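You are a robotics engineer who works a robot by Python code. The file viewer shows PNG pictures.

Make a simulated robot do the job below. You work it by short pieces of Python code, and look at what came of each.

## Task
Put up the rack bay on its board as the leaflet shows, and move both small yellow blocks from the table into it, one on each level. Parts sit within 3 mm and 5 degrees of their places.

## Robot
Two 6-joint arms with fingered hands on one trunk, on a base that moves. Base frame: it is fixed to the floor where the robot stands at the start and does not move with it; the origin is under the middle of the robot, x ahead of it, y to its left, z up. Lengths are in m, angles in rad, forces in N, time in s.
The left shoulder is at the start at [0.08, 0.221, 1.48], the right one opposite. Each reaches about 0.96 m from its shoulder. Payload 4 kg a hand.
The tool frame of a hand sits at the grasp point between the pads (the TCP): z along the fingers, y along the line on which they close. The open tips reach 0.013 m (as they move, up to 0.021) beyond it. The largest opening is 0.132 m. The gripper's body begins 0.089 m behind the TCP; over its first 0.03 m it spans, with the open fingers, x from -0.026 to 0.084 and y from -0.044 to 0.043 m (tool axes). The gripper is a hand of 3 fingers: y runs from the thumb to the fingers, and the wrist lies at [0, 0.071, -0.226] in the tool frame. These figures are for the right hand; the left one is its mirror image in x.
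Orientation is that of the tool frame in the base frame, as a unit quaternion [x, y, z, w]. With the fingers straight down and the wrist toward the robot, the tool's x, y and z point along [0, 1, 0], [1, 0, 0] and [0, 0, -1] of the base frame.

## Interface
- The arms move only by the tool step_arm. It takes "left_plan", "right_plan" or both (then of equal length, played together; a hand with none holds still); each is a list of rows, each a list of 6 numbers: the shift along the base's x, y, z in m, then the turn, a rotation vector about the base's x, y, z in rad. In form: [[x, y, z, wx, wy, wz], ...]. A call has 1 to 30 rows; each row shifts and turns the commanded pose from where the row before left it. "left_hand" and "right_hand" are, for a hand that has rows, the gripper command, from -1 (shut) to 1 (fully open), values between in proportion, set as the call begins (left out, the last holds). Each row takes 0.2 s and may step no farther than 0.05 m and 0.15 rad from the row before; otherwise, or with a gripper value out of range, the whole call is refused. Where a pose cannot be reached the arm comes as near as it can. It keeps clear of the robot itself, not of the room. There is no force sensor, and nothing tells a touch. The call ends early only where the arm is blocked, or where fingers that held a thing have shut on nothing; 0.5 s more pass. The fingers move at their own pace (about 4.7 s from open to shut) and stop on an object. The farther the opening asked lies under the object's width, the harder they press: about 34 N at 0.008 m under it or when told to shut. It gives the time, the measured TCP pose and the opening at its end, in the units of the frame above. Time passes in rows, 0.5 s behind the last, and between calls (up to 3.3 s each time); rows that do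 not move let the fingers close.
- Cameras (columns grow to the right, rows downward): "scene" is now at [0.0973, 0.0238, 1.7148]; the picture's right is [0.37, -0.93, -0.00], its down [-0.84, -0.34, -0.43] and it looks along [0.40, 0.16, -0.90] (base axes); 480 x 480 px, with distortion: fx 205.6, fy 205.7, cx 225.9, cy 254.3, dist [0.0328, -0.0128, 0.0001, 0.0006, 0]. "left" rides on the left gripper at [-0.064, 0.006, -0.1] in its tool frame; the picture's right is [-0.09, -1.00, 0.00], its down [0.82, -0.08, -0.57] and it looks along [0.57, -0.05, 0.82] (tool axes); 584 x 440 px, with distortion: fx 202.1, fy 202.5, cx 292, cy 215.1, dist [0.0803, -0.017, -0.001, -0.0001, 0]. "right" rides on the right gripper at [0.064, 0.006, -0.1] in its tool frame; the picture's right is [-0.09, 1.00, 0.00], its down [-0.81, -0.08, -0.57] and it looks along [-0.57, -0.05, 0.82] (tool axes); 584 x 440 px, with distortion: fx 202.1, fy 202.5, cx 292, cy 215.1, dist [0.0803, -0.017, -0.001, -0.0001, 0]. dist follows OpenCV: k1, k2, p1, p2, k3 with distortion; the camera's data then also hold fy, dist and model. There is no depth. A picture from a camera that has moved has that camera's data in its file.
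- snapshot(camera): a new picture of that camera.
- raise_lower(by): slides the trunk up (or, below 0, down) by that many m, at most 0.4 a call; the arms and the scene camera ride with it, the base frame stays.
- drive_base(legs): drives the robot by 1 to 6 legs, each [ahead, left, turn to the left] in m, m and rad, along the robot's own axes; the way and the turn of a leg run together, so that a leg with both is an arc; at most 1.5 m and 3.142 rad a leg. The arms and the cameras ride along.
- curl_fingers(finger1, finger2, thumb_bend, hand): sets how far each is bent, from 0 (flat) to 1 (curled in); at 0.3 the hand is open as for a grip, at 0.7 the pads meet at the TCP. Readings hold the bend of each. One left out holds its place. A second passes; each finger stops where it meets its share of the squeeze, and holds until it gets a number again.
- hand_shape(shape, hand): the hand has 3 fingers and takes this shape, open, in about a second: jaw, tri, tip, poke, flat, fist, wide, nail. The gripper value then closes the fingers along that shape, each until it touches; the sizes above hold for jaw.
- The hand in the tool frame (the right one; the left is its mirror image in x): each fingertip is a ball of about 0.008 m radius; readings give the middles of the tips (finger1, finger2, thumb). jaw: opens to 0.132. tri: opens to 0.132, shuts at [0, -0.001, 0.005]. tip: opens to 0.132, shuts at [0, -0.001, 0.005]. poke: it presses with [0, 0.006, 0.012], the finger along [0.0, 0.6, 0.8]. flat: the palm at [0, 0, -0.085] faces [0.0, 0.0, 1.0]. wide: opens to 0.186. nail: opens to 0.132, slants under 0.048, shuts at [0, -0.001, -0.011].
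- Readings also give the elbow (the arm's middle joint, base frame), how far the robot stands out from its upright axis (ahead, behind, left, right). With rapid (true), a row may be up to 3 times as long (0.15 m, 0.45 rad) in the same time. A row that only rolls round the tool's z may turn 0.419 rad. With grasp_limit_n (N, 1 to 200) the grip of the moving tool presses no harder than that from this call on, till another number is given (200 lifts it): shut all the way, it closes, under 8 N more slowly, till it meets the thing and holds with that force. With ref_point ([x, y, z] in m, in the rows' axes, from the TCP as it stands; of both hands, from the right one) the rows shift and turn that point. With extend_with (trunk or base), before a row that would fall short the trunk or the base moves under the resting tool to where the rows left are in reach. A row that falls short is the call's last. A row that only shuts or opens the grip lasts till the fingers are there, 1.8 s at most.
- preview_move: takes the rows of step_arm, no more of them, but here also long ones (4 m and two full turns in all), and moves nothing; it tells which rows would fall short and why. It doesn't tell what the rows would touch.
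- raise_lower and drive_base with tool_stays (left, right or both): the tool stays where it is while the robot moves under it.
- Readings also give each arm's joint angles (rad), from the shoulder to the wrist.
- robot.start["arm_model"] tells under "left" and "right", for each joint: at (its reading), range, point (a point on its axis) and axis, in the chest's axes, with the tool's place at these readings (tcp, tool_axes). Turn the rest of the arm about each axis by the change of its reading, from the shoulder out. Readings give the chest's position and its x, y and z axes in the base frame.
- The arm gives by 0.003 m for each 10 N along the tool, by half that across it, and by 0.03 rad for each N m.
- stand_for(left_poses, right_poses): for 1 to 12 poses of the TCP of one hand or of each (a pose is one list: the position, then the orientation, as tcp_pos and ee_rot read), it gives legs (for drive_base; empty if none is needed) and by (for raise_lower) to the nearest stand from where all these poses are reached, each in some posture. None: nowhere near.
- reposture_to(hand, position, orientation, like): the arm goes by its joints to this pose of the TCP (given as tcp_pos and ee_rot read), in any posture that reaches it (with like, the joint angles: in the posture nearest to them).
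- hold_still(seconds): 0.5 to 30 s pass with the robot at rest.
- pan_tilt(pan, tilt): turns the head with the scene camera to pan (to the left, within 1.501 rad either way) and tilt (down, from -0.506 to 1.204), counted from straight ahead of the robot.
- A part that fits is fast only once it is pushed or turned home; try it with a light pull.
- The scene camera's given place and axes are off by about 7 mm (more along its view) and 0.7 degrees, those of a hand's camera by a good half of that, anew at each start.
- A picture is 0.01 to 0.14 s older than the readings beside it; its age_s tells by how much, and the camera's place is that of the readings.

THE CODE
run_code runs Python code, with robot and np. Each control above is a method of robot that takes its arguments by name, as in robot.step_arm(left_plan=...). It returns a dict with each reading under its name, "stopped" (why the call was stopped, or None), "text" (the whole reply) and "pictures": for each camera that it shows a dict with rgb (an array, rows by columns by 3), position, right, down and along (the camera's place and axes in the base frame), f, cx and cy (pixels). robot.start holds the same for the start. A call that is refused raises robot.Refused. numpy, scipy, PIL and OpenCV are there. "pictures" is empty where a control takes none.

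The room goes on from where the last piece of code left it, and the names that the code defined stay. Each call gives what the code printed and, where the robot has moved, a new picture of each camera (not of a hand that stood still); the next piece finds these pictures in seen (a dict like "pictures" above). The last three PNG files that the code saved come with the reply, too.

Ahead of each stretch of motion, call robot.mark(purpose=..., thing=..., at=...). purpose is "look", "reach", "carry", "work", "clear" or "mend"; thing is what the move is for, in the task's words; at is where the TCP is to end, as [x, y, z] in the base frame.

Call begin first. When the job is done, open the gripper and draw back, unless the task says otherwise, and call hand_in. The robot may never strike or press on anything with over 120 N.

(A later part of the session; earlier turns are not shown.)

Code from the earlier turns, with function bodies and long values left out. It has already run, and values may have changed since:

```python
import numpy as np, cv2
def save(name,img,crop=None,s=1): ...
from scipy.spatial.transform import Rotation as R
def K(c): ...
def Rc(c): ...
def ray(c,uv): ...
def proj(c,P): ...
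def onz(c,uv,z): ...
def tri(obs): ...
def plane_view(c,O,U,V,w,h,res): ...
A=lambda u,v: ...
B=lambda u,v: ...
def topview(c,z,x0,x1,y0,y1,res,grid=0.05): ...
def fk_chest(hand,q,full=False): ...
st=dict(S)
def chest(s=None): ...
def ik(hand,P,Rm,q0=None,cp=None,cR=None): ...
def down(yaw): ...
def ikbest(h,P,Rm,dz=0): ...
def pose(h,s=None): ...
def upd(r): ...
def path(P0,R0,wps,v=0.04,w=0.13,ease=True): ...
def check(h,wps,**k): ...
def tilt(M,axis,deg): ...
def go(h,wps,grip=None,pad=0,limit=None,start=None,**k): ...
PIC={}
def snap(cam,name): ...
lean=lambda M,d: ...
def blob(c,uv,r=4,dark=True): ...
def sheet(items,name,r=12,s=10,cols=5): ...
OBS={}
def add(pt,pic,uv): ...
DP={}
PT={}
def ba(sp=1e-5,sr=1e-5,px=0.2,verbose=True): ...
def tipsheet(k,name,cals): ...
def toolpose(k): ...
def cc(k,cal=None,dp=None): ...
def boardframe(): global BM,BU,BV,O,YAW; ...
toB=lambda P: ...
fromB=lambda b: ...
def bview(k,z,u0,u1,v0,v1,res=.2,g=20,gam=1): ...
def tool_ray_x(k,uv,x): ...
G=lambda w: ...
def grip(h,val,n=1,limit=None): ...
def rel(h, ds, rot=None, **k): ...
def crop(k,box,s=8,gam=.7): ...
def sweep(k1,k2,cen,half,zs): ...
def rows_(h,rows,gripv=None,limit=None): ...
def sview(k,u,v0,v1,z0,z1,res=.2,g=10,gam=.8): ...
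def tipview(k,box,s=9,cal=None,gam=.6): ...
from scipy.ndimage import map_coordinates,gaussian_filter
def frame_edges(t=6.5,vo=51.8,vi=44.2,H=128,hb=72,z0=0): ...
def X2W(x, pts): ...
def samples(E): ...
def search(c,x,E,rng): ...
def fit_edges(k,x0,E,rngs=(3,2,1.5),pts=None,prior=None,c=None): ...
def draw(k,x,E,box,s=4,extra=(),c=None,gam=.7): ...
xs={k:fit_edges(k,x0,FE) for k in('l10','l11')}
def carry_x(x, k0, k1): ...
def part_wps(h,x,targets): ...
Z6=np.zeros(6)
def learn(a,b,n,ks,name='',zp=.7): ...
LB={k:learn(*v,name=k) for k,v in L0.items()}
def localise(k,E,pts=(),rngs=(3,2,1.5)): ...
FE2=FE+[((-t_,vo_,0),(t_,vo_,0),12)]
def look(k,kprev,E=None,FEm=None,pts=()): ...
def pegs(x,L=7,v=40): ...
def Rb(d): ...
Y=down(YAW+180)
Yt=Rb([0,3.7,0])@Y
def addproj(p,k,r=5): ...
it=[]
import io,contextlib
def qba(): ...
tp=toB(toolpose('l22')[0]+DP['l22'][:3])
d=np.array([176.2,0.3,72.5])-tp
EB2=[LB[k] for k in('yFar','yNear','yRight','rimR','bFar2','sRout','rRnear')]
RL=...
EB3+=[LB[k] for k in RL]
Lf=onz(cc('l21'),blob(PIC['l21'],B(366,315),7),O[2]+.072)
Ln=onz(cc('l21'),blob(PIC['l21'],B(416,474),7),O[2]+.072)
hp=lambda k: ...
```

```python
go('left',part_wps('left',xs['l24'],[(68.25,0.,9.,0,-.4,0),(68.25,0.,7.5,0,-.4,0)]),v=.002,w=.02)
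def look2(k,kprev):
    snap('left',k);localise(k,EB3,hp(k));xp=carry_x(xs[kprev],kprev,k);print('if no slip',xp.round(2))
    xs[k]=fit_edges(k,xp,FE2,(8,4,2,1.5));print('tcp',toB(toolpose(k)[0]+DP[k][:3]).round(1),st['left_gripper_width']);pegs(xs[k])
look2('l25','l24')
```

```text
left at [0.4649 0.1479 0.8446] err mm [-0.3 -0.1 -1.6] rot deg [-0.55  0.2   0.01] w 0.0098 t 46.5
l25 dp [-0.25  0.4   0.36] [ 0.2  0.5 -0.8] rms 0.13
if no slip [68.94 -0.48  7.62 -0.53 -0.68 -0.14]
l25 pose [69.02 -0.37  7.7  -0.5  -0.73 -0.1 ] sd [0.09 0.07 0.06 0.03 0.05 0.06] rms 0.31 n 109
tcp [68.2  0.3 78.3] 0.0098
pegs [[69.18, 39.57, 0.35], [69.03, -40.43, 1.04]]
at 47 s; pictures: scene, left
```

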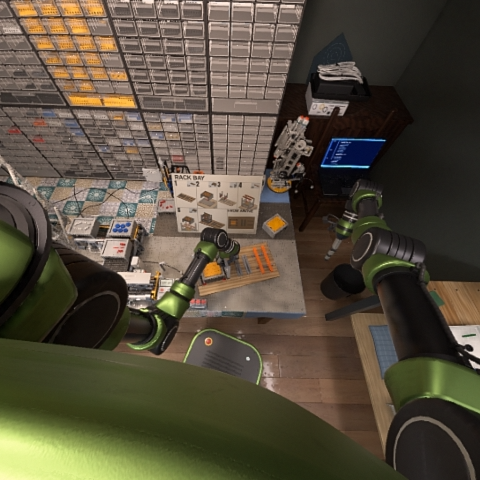

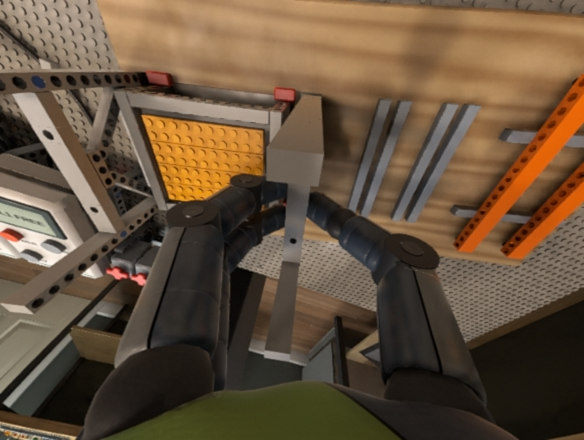

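```python
robot.mark(purpose='work',thing='second frame of the rack bay',at=fromB([68,0,70]).tolist())
rows_('left',[(-.8,.35,-.3),(0,0,-1.2),(0,0,-1.5),(0,0,-1)])
look2('l26','l25')
```

```text
None B [66.7  1.  75.2] z-axis [-0.097 -0.012 -0.995] w 0.0098 [[-0.0122, 0.0118, 0.0046], [0.0116, 0.0107, 0.0052], [0.0005, -0.012, 0.002]] 47.5
l26 dp [0.64 0.39 0.02] [-0.   0.3 -1.4] rms 0.13
if no slip [68.25  0.1   4.63 -0.47 -0.74 -0.12]
l26 pose [68.21 -0.08  4.55 -0.55 -0.61 -0.03] sd [0.09 0.07 0.06 0.03 0.04 0.07] rms 0.37 n 112
tcp [67.4  0.7 75.3] 0.0098
pegs [[68.31, 39.85, -2.83], [68.27, -40.15, -2.06]]
at 48 s; pictures: scene, left
```

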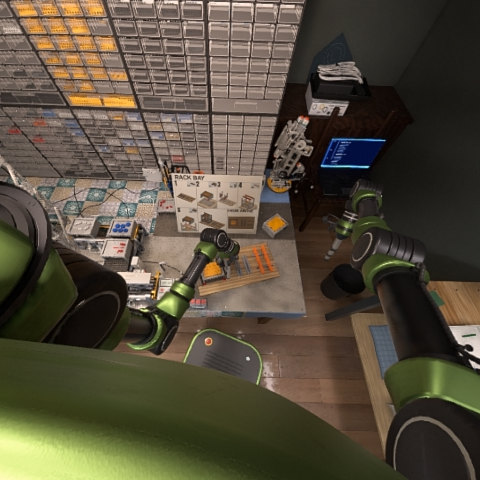

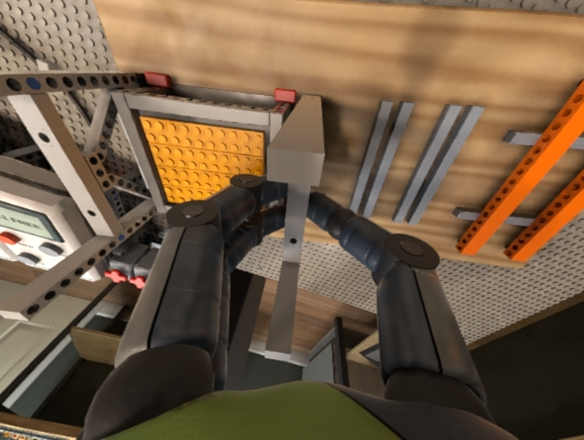

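```python
rows_('left',[(0.2,-.3,-1,.2,0,0),(0.2,-.3,-2,.2,0,0),(0,0,-2),(0,0,-2),(0,0,-2),(0,0,-1.5)])
look2('l27','l26')
if abs(xs['l27'][2])<.5:
    rows_('left',[(0,0,3),(0,0,3),(0,0,2),(0,0,.8)])
    look2('l28','l27')
```

```text
None B [67.8 -0.3 71. ] z-axis [-0.103  0.    -0.995] w 0.01 [[-0.0118, 0.0106, 0.0038], [0.0116, 0.0107, 0.0052], [0.0005, -0.012, 0.002]] 48.9
l27 dp [ 0.18  0.28 -0.71] [0.1 0.1 0.1] rms 0.11
if no slip [68.51  0.28 -0.83  0.14 -0.3  -0.05]
l27 pose [68.08 -0.11  0.05 -0.05  0.04 -0.01] sd [0.08 0.07 0.06 0.03 0.04 0.06] rms 0.3 n 109
tcp [68.   0.2 69.9] 0.01
pegs [[68.08, 39.88, -6.98], [68.07, -40.12, -6.92]]
None B [69.1  0.4 71.3] z-axis [-0.104 -0.003 -0.995] w 0.0099 [[-0.0118, 0.0106, 0.0038], [0.0116, 0.0107, 0.0052], [0.0001, -0.0117, 0.0028]] 49.8
l28 dp [-0.33  0.14  0.07] [-0.3 -0.4  0. ] rms 0.12
if no slip [67.55 -0.37  1.15 -0.18  0.17 -0.02]
l28 pose [68.05 -0.03  0.06  0.03  0.05 -0.03] sd [0.08 0.06 0.05 0.03 0.04 0.05] rms 0.28 n 109
tcp [67.6  0.1 71.1] 0.0099
pegs [[68.06, 39.97, -6.92], [68.02, -40.03, -6.96]]
at 50 s; pictures: scene, left
```

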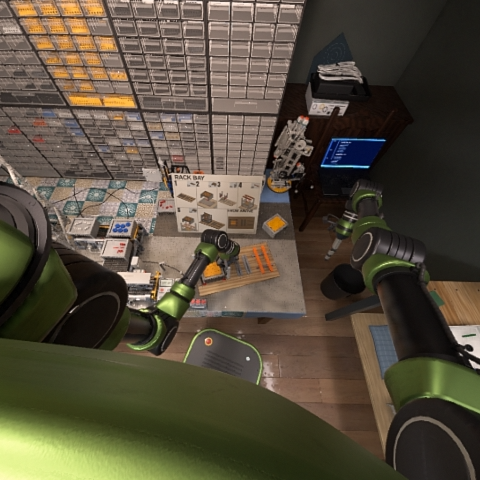

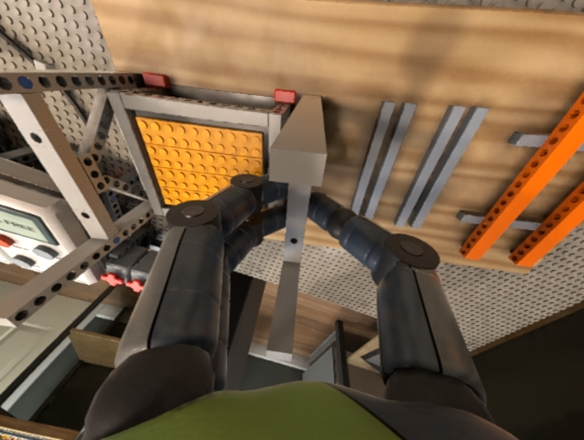

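```python
for n,d in {'b1 far L':{'l10':B(1082,171),'l11':B(1174,180),'l22':B(973,165),'l2':B(1007,276),'l1':B(892,354),'l21':B(1420,197)},'b1 far R':{'l10':B(1136,172),'l11':B(1221,182),'l22':B(1015,168),'l2':B(1036,278)},'b2 far R':{'l10':B(1282,183),'l11':B(1396,195),'l22':B(1175,179),'l2':B(1123,283),'l1':B(909,333)},'b1 near R':{'l2':B(941,518),'l21':B(1281,586),'l13':(386.5,211.5),'l24':(463,248.5)},'b2 near R':{'l2':B(1010,521),'l13':(422,214),'l10':B(1056,560),'l1':B(1112,484)}}.items():
    if n=='b1 far L':d.pop('l1')
    P,e=tri([(cc(k),uv) for k,uv in d.items()]);print(n,toB(P).round(1),e)
save('a.png',np.vstack([sview(k,u,-85,85,-20,30,.13) for k,u in(('l28',225.5),('l24',225.5),('l4',225.5))]))
save('b.png',np.hstack([bview(k,12,210,300,-85,85,.17,10) for k in('l13','l22','l2')]))
```

```text
b1 far L [231.6  71.8   9. ] [array([ 3.7, -0.3]), array([-2.7, -0.4]), array([-2.5, -0. ]), array([1. , 0.2]), array([-1.3,  0.3])]
b1 far R [245.1  71.9   9.1] [array([-0. ,  0.3]), array([ 0., -0.]), array([-0.1, -0.1]), array([ 0.1, -0.1])]
b2 far R [288.8  71.6  10. ] [array([-0.2,  0.2]), array([-0.3,  0.4]), array([-0.2,  0.5]), array([0.1, 0.2]), array([-0.6, -0.2])]
b1 near R [215.4 -40.   58.7] [array([-0.8, -2.1]), array([-18.6,  -1.8]), array([-2.2, -2. ]), array([24.4, 10.2])]
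b2 near R [288.  -70.2  11.8] [array([-0.7, -0.1]), array([-0.2,  0.7]), array([ 1.1, -0.3]), array([-0.2, -0.2])]
at 50 s; pictures: a.png, b.png
```

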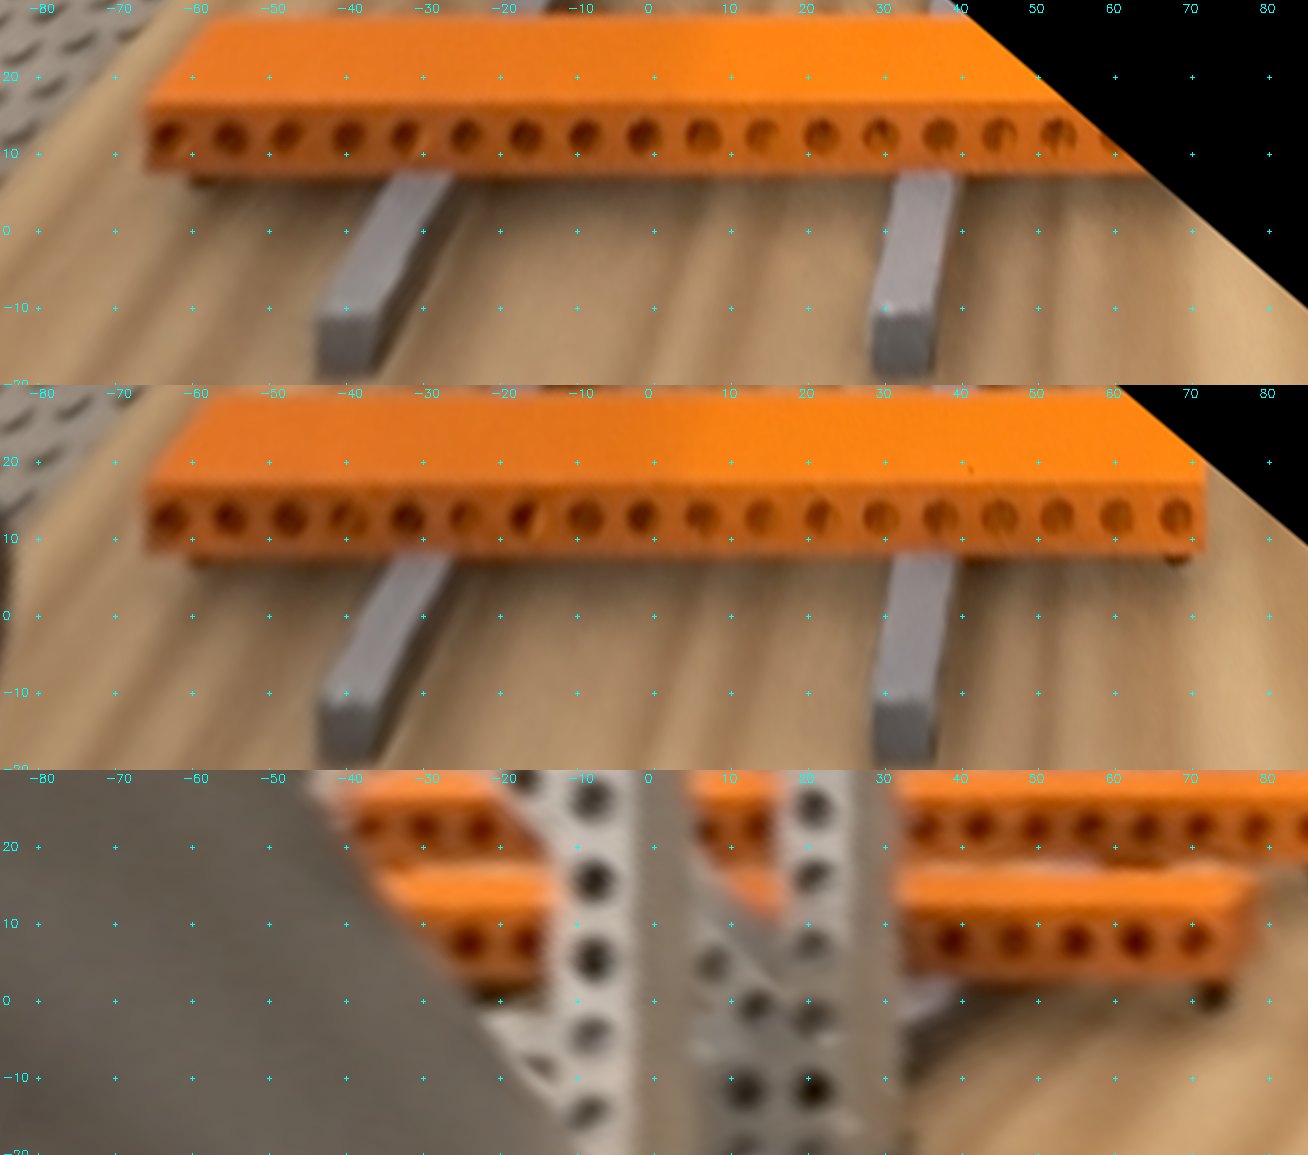

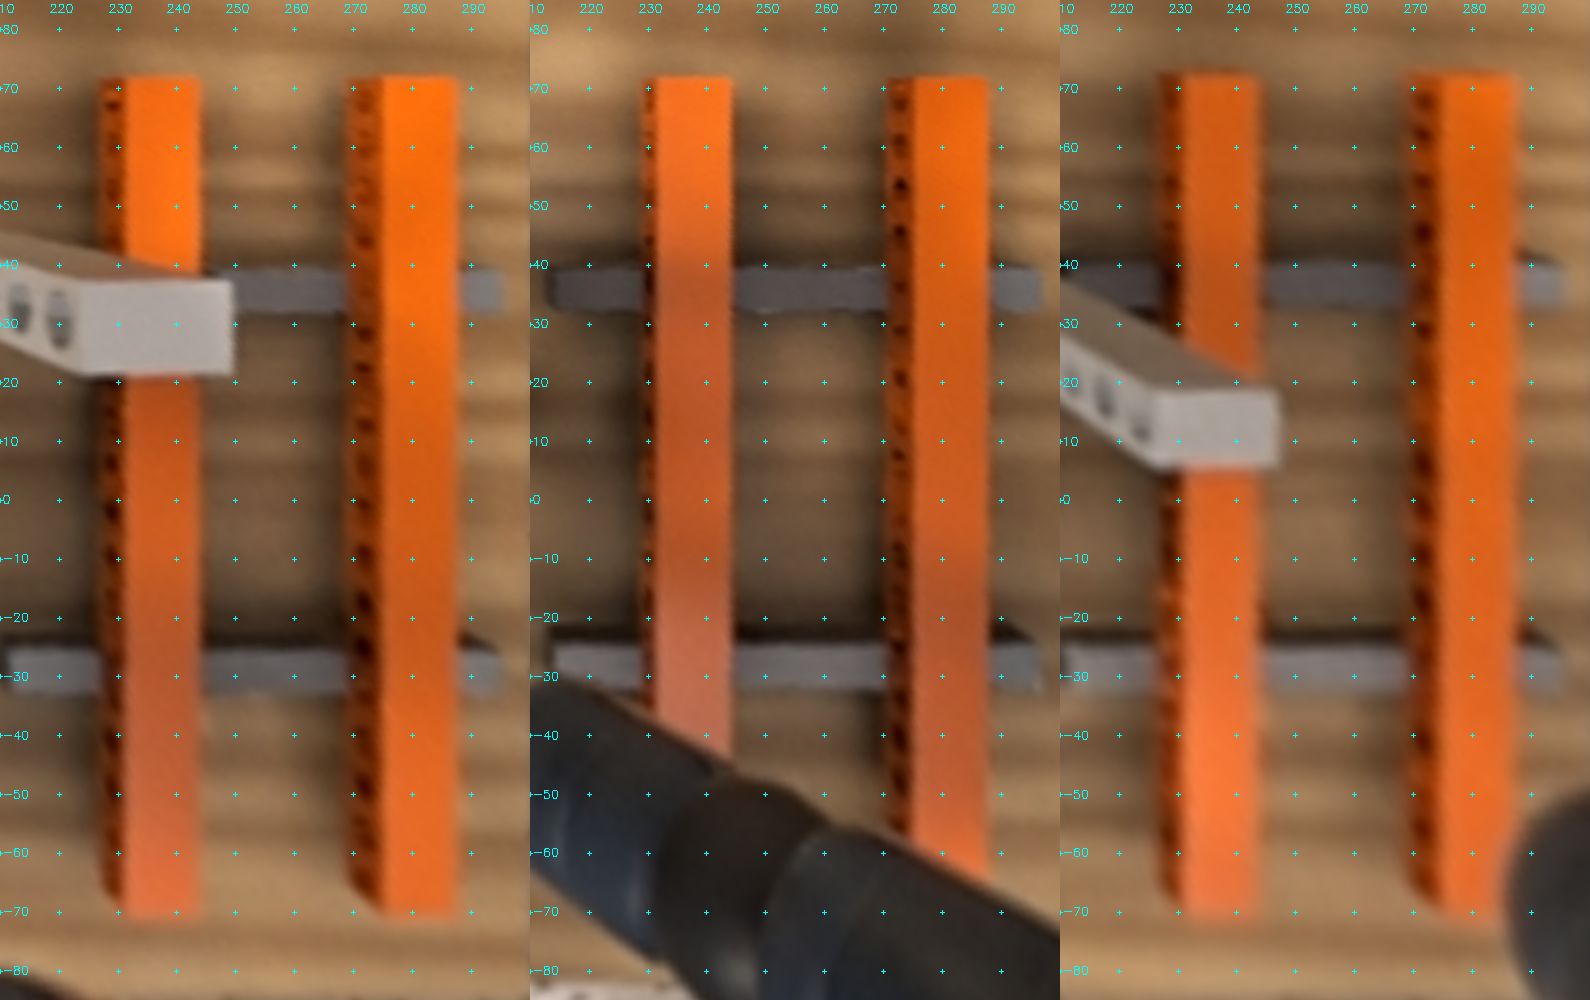

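```python
print('thumb joint',tool_ray_x('l22',B(884,556),0),'finger joint',tool_ray_x('l22',B(573,452),-.0215),tool_ray_x('l22',B(433,530),-.025),tool_ray_x('l22',B(1070,630),-.012))
cp0=np.array([0.004,-0.001,1.479])
Z90=Rb([0,0,-90])
def tab(items,dzs):
    print(dzs)
    for n,P,M in items:
        out=[]
        for dz in dzs:
            q,e=ik('left',P,M,[0,.2,0,1.2,.4,-1.3,1.5],cp0+[0,0,dz]);out.append('ok(%.2f,%.2f,%.2f)'%(q[3],q[5],q[6]) if e<1e-3 else '  x %.3f          '%e)
        print('%12s'%n,*out)
for ty in(0,-10,10):
    Yb=tilt(Rb([0,6,0])@Y,'y',ty);print('tilt y',ty)
    tab([('beam2',fromB([282,0,9]),Yb),('beam1',fromB([238,0,9]),Yb),('over',fromB([30,24,150]),Z90@Yb),('over2',fromB([30,-24,150]),Z90@Yb),('pre far',fromB([0,24,95]),Z90@Yb),('pre near',fromB([0,-24,95]),Z90@Yb),('pl far',fromB([0,24,75]),Z90@Yb)],[0,.04,.06,.08,.1])
print(st['trunk travel left (down, up)'],st['chest position'])
```

```text
thumb joint [ 0.     -0.032  -0.0095] finger joint [-0.0215  0.0339 -0.0132] [-0.025   0.0429 -0.0459] [-0.012  -0.0493 -0.0427]
tilt y 0
[0, 0.04, 0.06, 0.08, 0.1]
       beam2 ok(0.60,-0.69,2.31)   x 0.012             x 0.025             x 0.039             x 0.052          
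       beam1 ok(0.89,-0.81,2.33) ok(0.59,-0.63,2.18)   x 0.002             x 0.015             x 0.030          
        over   x 0.059             x 0.033             x 0.020             x 0.006           ok(1.38,-1.97,0.69)
       over2   x 0.053             x 0.029             x 0.016             x 0.003           ok(1.50,-1.96,0.77)
     pre far   x 0.030             x 0.003           ok(1.38,-1.96,0.62) ok(1.30,-1.90,0.60) ok(1.22,-1.84,0.57)
    pre near   x 0.026           ok(1.57,-2.01,0.72) ok(1.51,-1.95,0.69) ok(1.43,-1.89,0.67) ok(1.35,-1.83,0.65)
      pl far   x 0.017           ok(1.38,-1.96,0.62) ok(1.30,-1.90,0.60) ok(1.22,-1.84,0.57) ok(1.13,-1.77,0.55)
tilt y -10
[0, 0.04, 0.06, 0.08, 0.1]
       beam2 ok(0.75,-0.62,2.45)   x 0.002             x 0.016             x 0.030             x 0.044          
       beam1 ok(0.99,-0.72,2.42) ok(0.73,-0.55,2.34) ok(0.54,-0.43,2.25)   x 0.005             x 0.020          
        over   x 0.044             x 0.020             x 0.007           ok(1.51,-1.98,0.57) ok(1.44,-1.93,0.54)
       over2   x 0.036             x 0.013             x 0.001           ok(1.63,-1.96,0.65) ok(1.56,-1.91,0.62)
     pre far   x 0.018           ok(1.50,-1.98,0.49) ok(1.43,-1.92,0.46) ok(1.36,-1.86,0.44) ok(1.27,-1.80,0.41)
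    pre near   x 0.012           ok(1.62,-1.96,0.56) ok(1.55,-1.90,0.53) ok(1.48,-1.85,0.50) ok(1.40,-1.79,0.48)
      pl far   x 0.006           ok(1.43,-1.92,0.46) ok(1.36,-1.86,0.44) ok(1.27,-1.80,0.41) ok(1.18,-1.74,0.38)
tilt y 10
[0, 0.04, 0.06, 0.08, 0.1]
       beam2   x 0.004             x 0.027             x 0.040             x 0.053             x 0.066          
       beam1 ok(0.71,-0.88,2.24)   x 0.005             x 0.017             x 0.031             x 0.044          
        over   x 0.075             x 0.047             x 0.032             x 0.017             x 0.001          
       over2   x 0.072             x 0.045             x 0.031             x 0.017             x 0.002          
     pre far   x 0.043             x 0.013           ok(1.29,-2.00,0.76) ok(1.21,-1.93,0.74) ok(1.11,-1.87,0.72)
    pre near   x 0.041             x 0.013           ok(1.42,-2.00,0.84) ok(1.34,-1.94,0.82) ok(1.26,-1.88,0.80)
      pl far   x 0.028           ok(1.29,-2.00,0.76) ok(1.21,-1.93,0.74) ok(1.11,-1.87,0.72) ok(1.01,-1.79,0.70)
[-0.733, 0.107] [0.0033, 0.0007, 1.4792]
at 50 s; pictures: none, as the robot has not moved
```

```python
robot.mark(purpose='clear',thing='second frame of the rack bay',at=fromB([68,0,95]).tolist())
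rows_('left',[(0,0,-.3),(0,0,-.2),(0,0,.2),(0,0,.3)],G(.023))
look2('l29','l28')
robot.mark(purpose='reach',thing='first beam of the rack bay',at=fromB([282.3,0,9]).tolist())
Yb=Rb([0,6,0])@Y
go('left',[(fromB([70,0,93]),Yb),(fromB([110,0,102]),Yb),(fromB([230,0,68]),Yb),(fromB([282.3,0,32]),Yb)],v=.028)
snap('left','l30');save('a.png',PIC['l30']['rgb'],None,2.5)
```

```text
None B [68.  -0.5 73.2] z-axis [-0.106 -0.001 -0.994] w 0.0233 [[-0.0119, 0.0194, 0.0052], [0.0118, 0.0193, 0.0053], [0.0, -0.0194, 0.0038]] 51.4
l29 dp [ 0.02  0.46 -0.02] [-0.3  0.2 -0.8] rms 0.14
if no slip [67.56 -0.02  1.36  0.08  0.02 -0.03]
l29 pose [68.14  0.01  0.11  0.07 -0.02 -0.01] sd [0.09 0.06 0.05 0.03 0.04 0.06] rms 0.31 n 113
tcp [67.1  0.1 72.3] 0.0233
pegs [[68.15, 40.02, -6.83], [68.13, -39.98, -6.94]]
left at [ 0.5907 -0.0242  0.7995] err mm [-0.7 -0.1  0.4] rot deg [-0.03 -0.17  0.11] w 0.0233 t 53.9
at 54 s; pictures: scene, left, a.png
```

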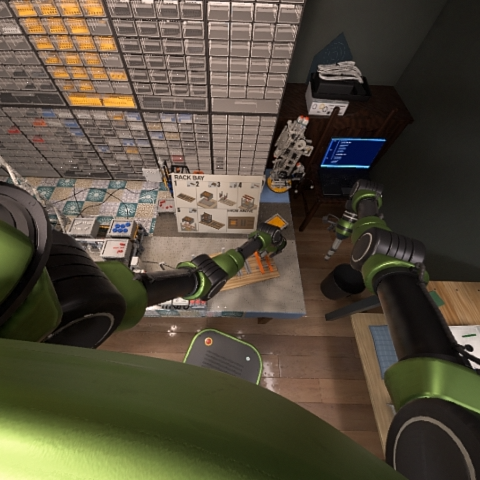

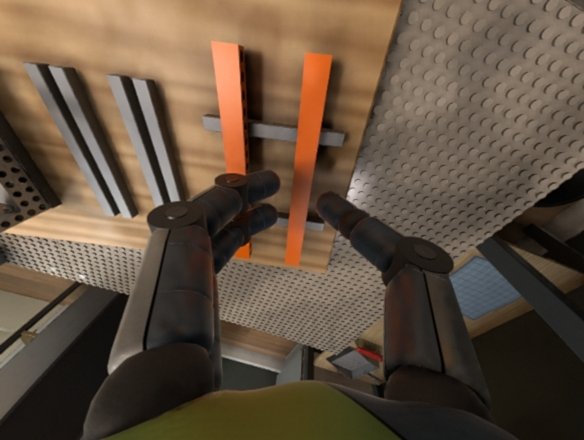

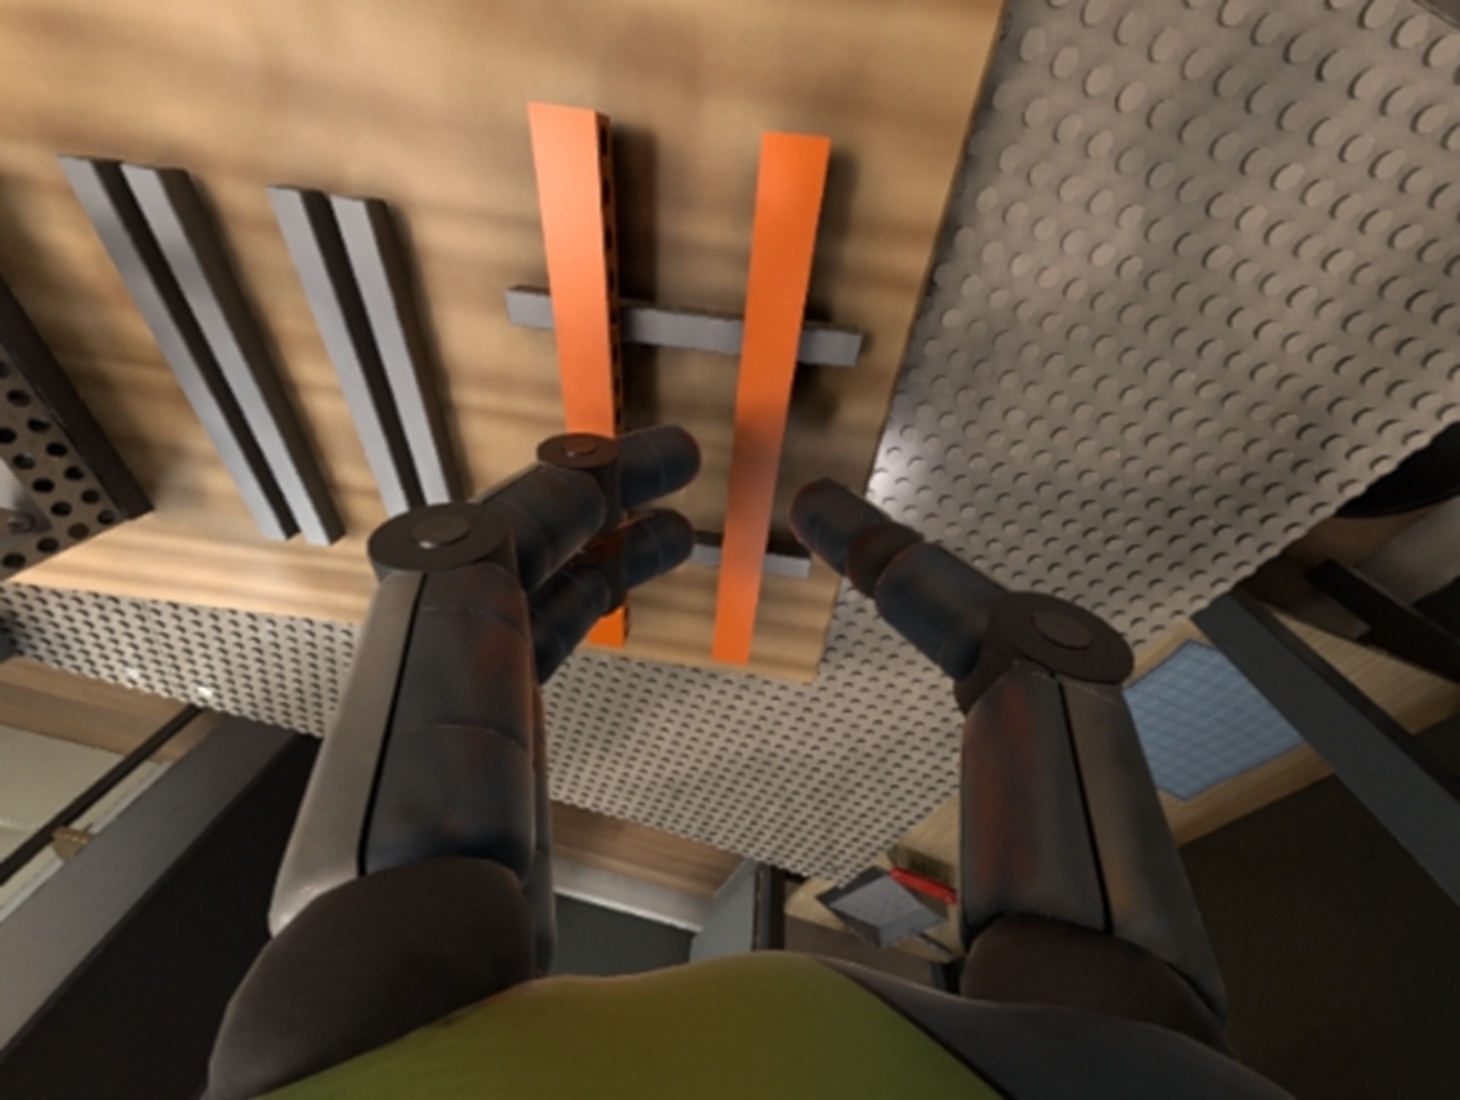

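```python
def beam_edges(t=6.4,L=71.9,H=9.6):
    E=[]
    for s in(-1,1):E+=[((s*t,22,H),(s*t,L+5,H),14),((s*t,-22,H),(s*t,-L-3,H),10),((-t,s*L,H),(t,s*L,H),8)]
    return E
BE=beam_edges()
xb2=fit_edges('l30',np.array([282.3,0,0,0,0,0.]),BE,prior=[.01,.01,.3,.3,1,.01]);xb1=fit_edges('l22',np.array([238.3,0,0,0,0,0.]),BE[:1]+BE[3:4]+BE[5:],prior=[.01,.01,3,3,3,.01])
tp=toB(toolpose('l30')[0]);print(tp)
d=xb2[:3]+[0.4,0,9.3]-tp;print(d)
rows_('left',[(d[0]/2,d[1]/2,d[2]*.25),(d[0]/2,d[1]/2,d[2]*.35),(0,0,d[2]*.25),(0,0,d[2]*.15)])
snap('left','l31');xs['l31']=fit_edges('l31',xb2,BE,prior=[.01,.01,.03,.03,.03,.01])
grip('left',-1,1)
snap('left','l32');xs['l32']=fit_edges('l32',xs['l31'],BE,(5,3,2,1.5),prior=[.01,.01,.03,.03,.03,.01])
save('a.png',np.hstack([draw(k,xs[k],BE,(230,30,380,310),4) for k in('l31','l32')]))
```

```text
l30 pose [282.56  -0.14   0.21  -0.45  -0.02  -0.07] sd [0.06 0.04 0.34 0.31 0.3  0.04] rms 0.09 n 64
l22 pose [238.57   0.23   0.     0.    -0.01  -0.06] sd [0.24 0.07 0.1  0.1  0.1  0.27] rms 0.13 n 36
[281.3816  -0.0801  31.7451]
[  1.5765  -0.0557 -22.2332]
None B [284.9   0.9  11.1] z-axis [-0.098  0.002 -0.995] w 0.0232 [[-0.0119, 0.0194, 0.0052], [0.0118, 0.0193, 0.0053], [0.0, -0.0187, 0.0038]] 55.3
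l31 pose [281.12   0.71   1.04  -0.49   5.63  -0.1 ] sd [0.33 0.03 0.3  0.25 2.08 0.04] rms 0.11 n 64
None [ 0.592  -0.0269  0.7768] w 0.0108 [[-0.012, 0.0118, 0.0056], [0.0117, 0.0123, 0.0048], [0.0, -0.0117, 0.0014]] [0.68, 0.68, 0.67] 57.2
l32 pose [283.32  -3.51   0.75   0.46   0.91  -0.37] sd [0.33 1.39 0.52 0.51 2.04 0.04] rms 0.08 n 55
at 57 s; pictures: scene, left, a.png
```

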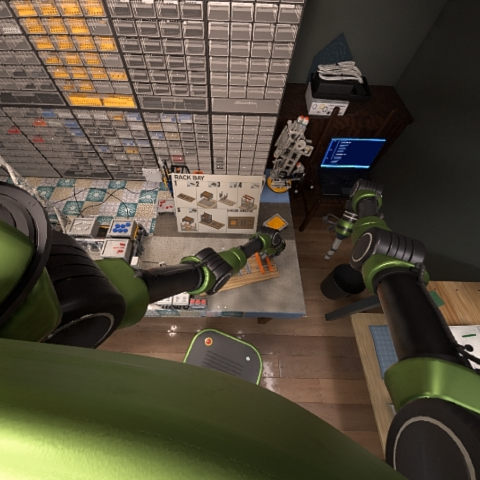

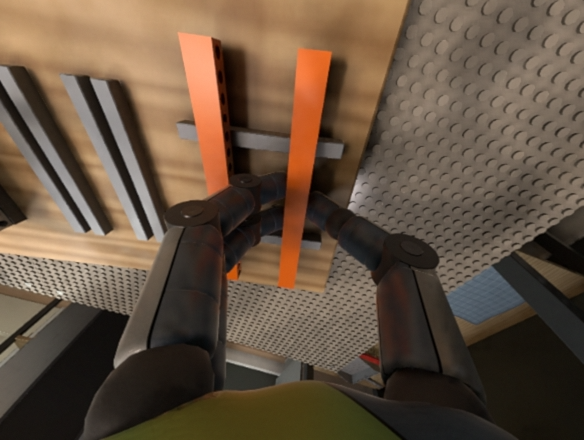

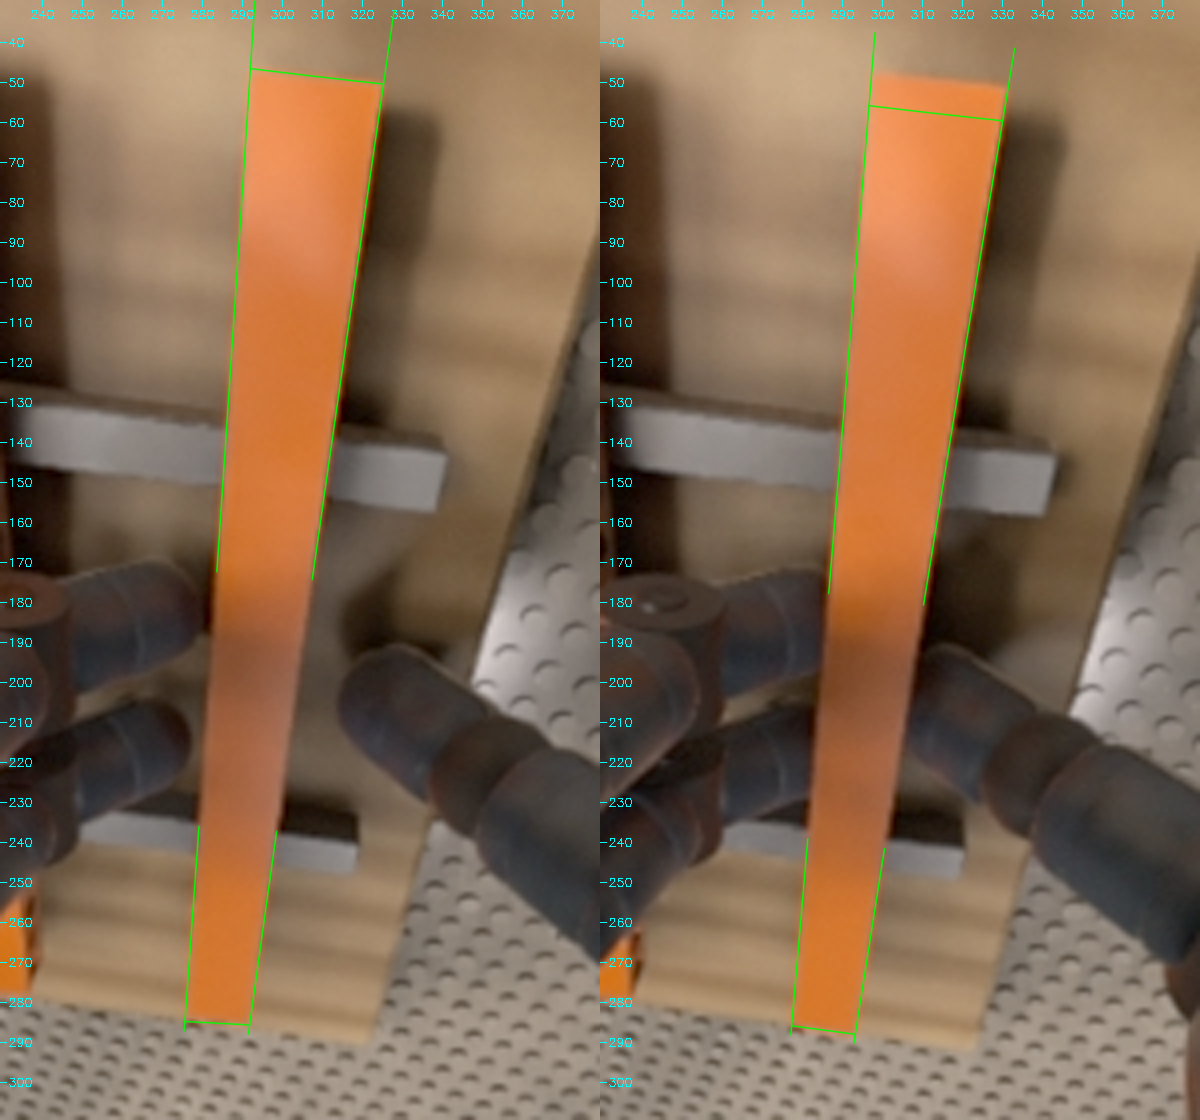

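```python
BP=[.02,.02,.15,.2,1,.02]
xs['l31']=fit_edges('l31',np.r_[282,0.5,.5,0,0,0],BE,prior=BP)
xs['l32']=fit_edges('l32',np.r_[283.3,0.5,.8,0,0,-.37],BE,(3,2,1.5),prior=BP)
def hl(k,box=(280,40,345,220)):
    b=PIC[k]['rgb'][box[1]:box[3],box[0]:box[2],2].astype(np.float32);b=cv2.GaussianBlur(b,(0,0),1)
    return cv2.applyColorMap(cv2.resize(np.clip((b-10)*3,0,255).astype(np.uint8),None,fx=5,fy=5,interpolation=cv2.INTER_CUBIC),cv2.COLORMAP_TURBO)[...,::-1]
save('a.png',np.hstack([hl(k) for k in('l30','l31','l32')]))
snap('left','tmp');print(np.abs(PIC['tmp']['rgb'].astype(int)-PIC['l32']['rgb']).mean())
for k in('l30','l31','l32'):print(BM.T@toolpose(k)[1][:,2],toB(toolpose(k)[0]))
```

```text
l31 pose [282.   197.57   0.5   -0.     0.     0.  ] sd [1.5000e+01 1.0066e+09 2.0000e+00 1.5000e+00 3.0000e-01 1.5000e+01] rms 0.47 n 64
l32 pose [283.49  -4.05   0.47   0.37  -0.02  -0.34] sd [0.06 1.31 0.48 0.51 0.3  0.04] rms 0.22 n 56
7.8342997613117475
[-0.1032  0.0008 -0.9947] [281.3816  -0.0801  31.7451]
[-0.0977  0.0023 -0.9952] [284.5219   0.9789  10.8882]
[-0.1019 -0.0004 -0.9948] [284.167   -0.8274   9.7804]
at 57 s; pictures: a.png
```

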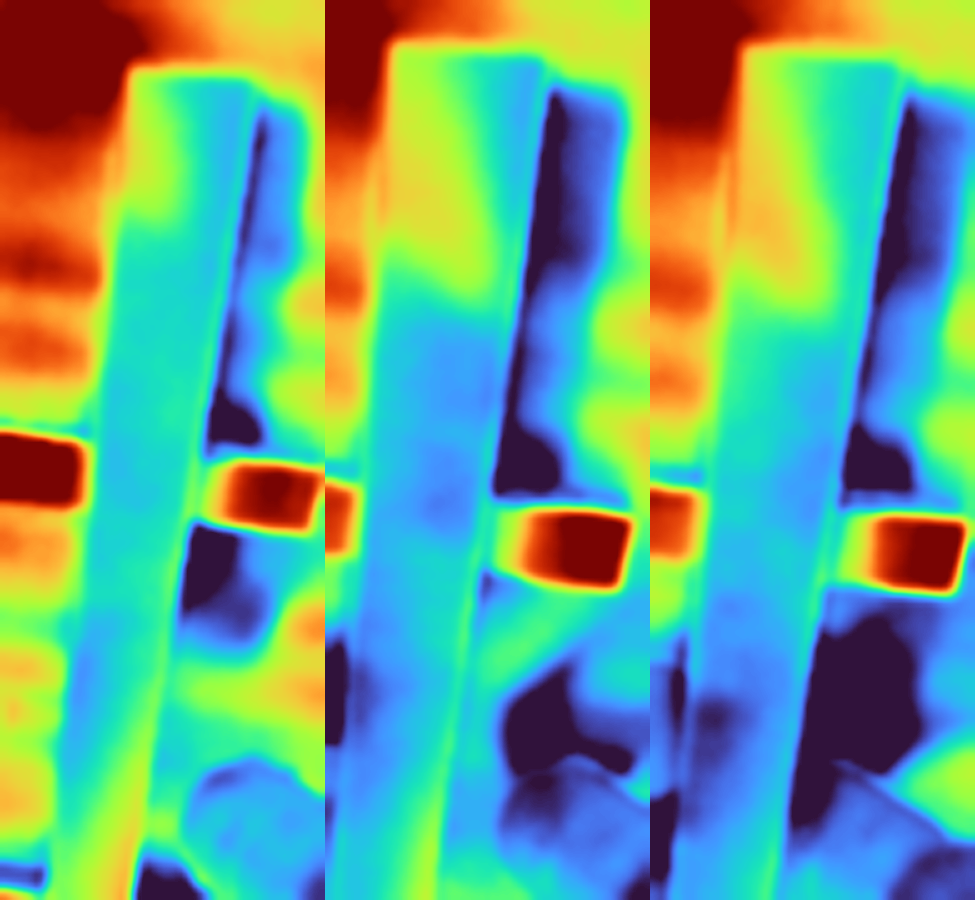

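```python
def fit_edges(k,x0,E,rngs=(3,2,1.5),prior=None,c=None):
    c=c or cc(k);x0=np.array(x0,float);x=x0.copy();P,_=samples(E);M0=R.from_rotvec(np.radians(x0[3:]))
    pr=np.array(prior) if prior is not None else np.full(6,.01)
    comp=lambda d:np.r_[x0[:3]+M0.apply(d[:3]),np.degrees((M0*R.from_rotvec(np.radians(d[3:]))).as_rotvec())]
    d=np.zeros(6)
    for rng in rngs:
        q,n,w=search(c,comp(d),E,rng)
        res=lambda d:np.nan_to_num(((proj(c,X2W(comp(d),P))-q)*n).sum(1))
        rw=np.ones(len(w))
        for it in range(8):
            r0=res(d);J=np.array([(res(d+np.eye(6)[i]*1e-3)-r0)/1e-3 for i in range(6)]).T
            W=w*rw;Ja=np.vstack([J*W[:,None],np.diag(pr)]);d=d-np.linalg.lstsq(Ja,np.r_[r0*W,d*pr],rcond=None)[0]
            rw=1/np.sqrt(1+(res(d)/.4)**2)
    x=comp(d);sd=np.sqrt(np.diag(np.linalg.inv(Ja.T@Ja)))*.3
    print(k,'pose',x.round(2),'moved',d.round(2),'sd',sd.round(2),'rms',np.sqrt(np.mean((res(d)*w)**2)).round(2),'n',int((w>0).sum()),'/',len(w))
    return x
def snap(cam,name,n=3):
    rs=[upd(robot.snapshot(camera=cam)) for _ in range(n)];c=dict(rs[-1]['pictures'][cam]);c['st']=dict(st);c['cam']=cam
    c['rgb']=np.mean([r['pictures'][cam]['rgb'] for r in rs],0).round().astype(np.uint8);PIC[name]=c;return c
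xs['l31']=fit_edges('l31',np.r_[282,0.5,.5,0,0,0],BE,prior=BP)
xs['l32']=fit_edges('l32',np.r_[283.3,0.5,.8,0,0,-.37],BE,(5,3,2,1.5),prior=BP)
_=fit_edges('tmp',np.r_[283.3,0.5,.8,0,0,-.37],BE,(5,3,2,1.5),prior=BP)
print(st['time_s'],st['chest position'])
```

```text
l31 pose [282.01   0.71   0.94  -0.56   0.04  -0.08] moved [ 0.01  0.21  0.44 -0.56  0.04 -0.08] sd [0.06 0.03 0.23 0.21 0.3  0.03] rms 0.14 n 64 / 64
l32 pose [283.48  -4.6    0.66   0.37   0.01  -0.34] moved [ 0.22 -5.1  -0.14  0.37  0.02  0.03] sd [0.06 1.22 0.44 0.47 0.3  0.03] rms 0.21 n 56 / 64
tmp pose [283.47  -4.92   0.57   0.5    0.02  -0.35] moved [ 0.21 -5.42 -0.23  0.5   0.02  0.02] sd [0.06 1.22 0.44 0.47 0.3  0.03] rms 0.21 n 56 / 64
57.2 [0.005, -0.0009, 1.4789]
at 57 s; pictures: none, as the robot has not moved
```

```python
def fit_beam(k,x0,prior=BP):
    c=dict(cc(k));f=c['rgb'].astype(float);o=np.clip(((f[...,0]-f[...,1])/(f[...,0]+f[...,1]+10)-.12)*1500,0,255);c['rgb']=np.repeat(gaussian_filter(o,.8)[...,None],3,2)
    with contextlib.redirect_stdout(io.StringIO()): x=fit_edges(k,x0,BE,(9,4),prior=[.02,.02,1,1,3,.02],c=c)
    return fit_edges(k,x,BE,(2.5,1.5),prior=prior)
xs['l32']=fit_beam('l32',np.r_[283.3,0.5,.8,0,0,-.37]);_=fit_beam('tmp',xs['l32'])
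save('a.png',np.hstack([draw(k,xs[k],BE,(230,30,380,310),4) for k in('l31','l32')]))
def checkat(h,start,wps,dz,**k):
    rows,pp,rr=path(*start,wps,**k);q=None
    for p,m in zip(pp,rr):
        q,e=ik(h,p,m,q,chest()[0]+[0,0,dz]);print(toB(p).round(0),q.round(2),round(e,3))
Yb2=Rb([0,7.3,0])@Y
wps=[(fromB([225,5,150]),Rb([0,0,-22])@Yb2),(fromB([120,15,158]),Rb([0,0,-62])@Yb2),(fromB([22,24,152]),Z90@Yb2),(fromB([0,24,125]),Z90@Yb2),(fromB([0,24,95]),Z90@Yb2)]
p,m=pose('left');checkat('left',(p+[0,0,.1],m),wps,.1,v=.03)
```

```text
l32 pose [283.53  -1.26   1.43  -0.63  -0.02  -0.32] moved [-0.33 -0.15 -0.56 -0.21 -0.03  0.23] sd [0.06 0.03 0.23 0.2  0.3  0.03] rms 0.23 n 64 / 64
tmp pose [283.53  -1.26   1.49  -0.59  -0.06  -0.32] moved [-0.07 -0.16 -0.55 -0.16 -0.04 -0.08] sd [0.06 0.03 0.23 0.2  0.3  0.03] rms 0.23 n 64 / 64
[285.  -1. 110.] [-0.41  0.55  0.    0.6   0.47 -0.68  2.32] 0.0
[275.  -0. 118.] [-0.39  0.5   0.    0.73  0.47 -0.78  2.27] 0.0
[256.   2. 134.] [-0.36  0.43  0.    0.9   0.49 -0.94  2.17] 0.0
[237.   4. 146.] [-0.34  0.38  0.    1.02  0.51 -1.07  2.06] 0.0
[218.   6. 151.] [-0.31  0.34  0.    1.09  0.54 -1.18  1.93] 0.0
[200.   7. 153.] [-0.28  0.31  0.    1.14  0.56 -1.28  1.81] 0.0
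[182.   9. 155.] [-0.25  0.28  0.    1.18  0.57 -1.37  1.68] 0.0
[164.  11. 157.] [-0.22  0.26  0.    1.22  0.57 -1.46  1.56] 0.0
[146.  13. 158.] [-0.19  0.23  0.    1.25  0.57 -1.56  1.44] 0.0
[126.  14. 158.] [-0.16  0.21  0.    1.29  0.55 -1.65  1.31] 0.0
[103.  17. 158.] [-0.12  0.18  0.    1.32  0.52 -1.74  1.18] 0.0
[ 77.  19. 157.] [-0.08  0.15  0.    1.36  0.48 -1.82  1.04] 0.0
[ 51.  22. 155.] [-0.04  0.12  0.    1.39  0.43 -1.9   0.88] 0.0
[ 27.  24. 153.] [ 0.    0.1   0.    1.42  0.37 -1.96  0.72] 0.0
[  5.  24. 137.] [ 0.05  0.07  0.    1.4   0.33 -1.95  0.63] 0.0
[  0.  24. 110.] [ 0.05  0.08  0.    1.31  0.31 -1.87  0.6 ] 0.0
[ 0. 24. 95.] [ 0.05  0.1   0.    1.24  0.31 -1.82  0.58] 0.0
at 57 s; pictures: a.png
```

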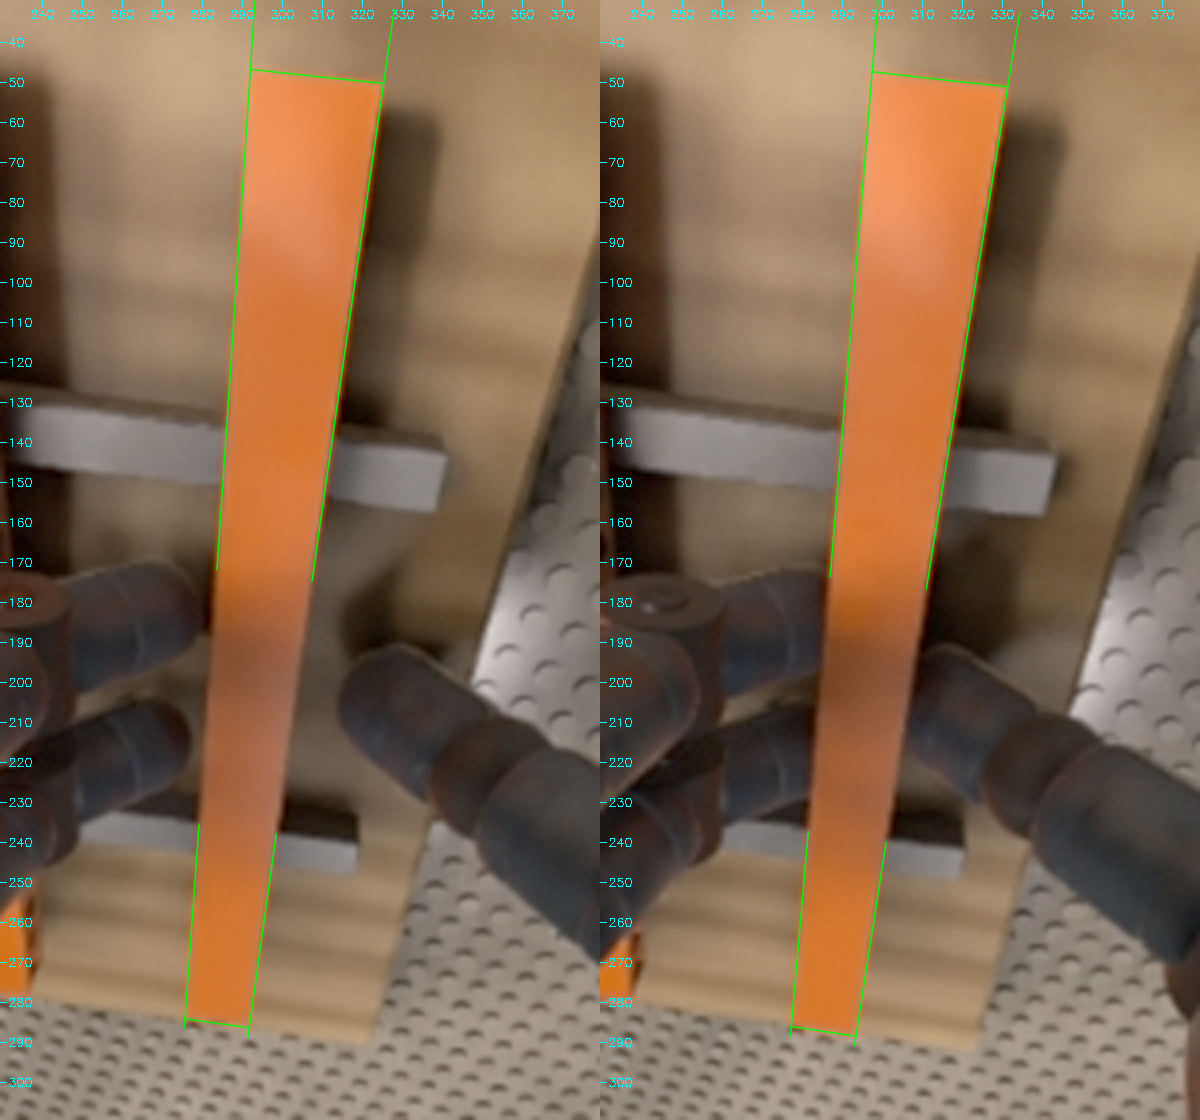

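```python
for t in(6.4,6.3,6.45,6.5):
    BE=beam_edges(t);print(t);fit_beam('l30',xb2);fit_beam('l31',xs['l31'])
BE=beam_edges(6.4)
robot.mark(purpose='carry',thing='first beam of the rack bay',at=fromB([0,24,80]).tolist())
r=upd(robot.raise_lower(by=0.1));print(r['stopped'],toB(pose('left')[0]),st['left_gripper_width'],st['chest position'])
assert st['left_gripper_width']>.007
go('left',wps,v=.03)
snap('left','l33');save('a.png',PIC['l33']['rgb'],None,2.5);print(st['left_fingertips'])
```

```text
6.4
l30 pose [282.56  -0.14   0.21  -0.5   -0.03  -0.07] moved [ 0.01 -0.16 -0.7   0.05 -0.01  0.19] sd [0.06 0.04 0.32 0.29 0.3  0.04] rms 0.08 n 64 / 64
l31 pose [282.     0.72   0.94  -0.56   0.09  -0.07] moved [-0.   -0.17 -0.47 -0.13  0.04 -0.07] sd [0.06 0.03 0.23 0.21 0.3  0.03] rms 0.15 n 64 / 64
6.3
l30 pose [282.57  -0.11   1.24   0.4   -0.04  -0.07] moved [ 0.06 -0.14  0.35  0.99 -0.01  0.26] sd [0.06 0.04 0.32 0.28 0.3  0.04] rms 0.08 n 64 / 64
l31 pose [282.04   0.71   1.84   0.18   0.1   -0.1 ] moved [-0.03 -0.19  0.51  0.66  0.05 -0.27] sd [0.06 0.03 0.23 0.21 0.3  0.03] rms 0.14 n 63 / 64
6.45
l30 pose [282.56  -0.15  -0.25  -0.9   -0.03  -0.07] moved [-0.07 -0.16 -1.18 -0.38 -0.02  0.24] sd [0.06 0.04 0.32 0.29 0.3  0.04] rms 0.11 n 64 / 64
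l31 pose [281.99   0.72   0.54  -0.92   0.09  -0.06] moved [-0.03 -0.16 -0.92 -0.56  0.03 -0.01] sd [0.06 0.03 0.23 0.21 0.3  0.03] rms 0.15 n 64 / 64
6.5
l30 pose [282.55  -0.15  -0.8   -1.39  -0.03  -0.06] moved [-0.09 -0.16 -1.75 -0.89 -0.02  0.2 ] sd [0.06 0.04 0.32 0.3  0.3  0.04] rms 0.12 n 64 / 64
l31 pose [281.96   0.73   0.03  -1.34   0.08  -0.05] moved [-0.08 -0.13 -1.49 -1.03  0.03  0.03] sd [0.06 0.03 0.23 0.21 0.3  0.03] rms 0.16 n 64 / 64
the arm was blocked (the scanner: something stands in the trunk's way); the commanded pose is now the measured one [284.3874   0.1827  40.9295] 0.0108 [0.0059, 0.0, 1.5108]
left at [0.4824 0.1565 0.9237] err mm [ 38.3 -61.4  61.6] rot deg [ 0.    0.01 15.07] w 0.0108 t 63.2
[[-0.012, 0.0118, 0.0056], [0.0123, 0.0116, 0.0041], [0.0, -0.0117, 0.0014]]
at 63 s; pictures: scene, right, left, a.png
```

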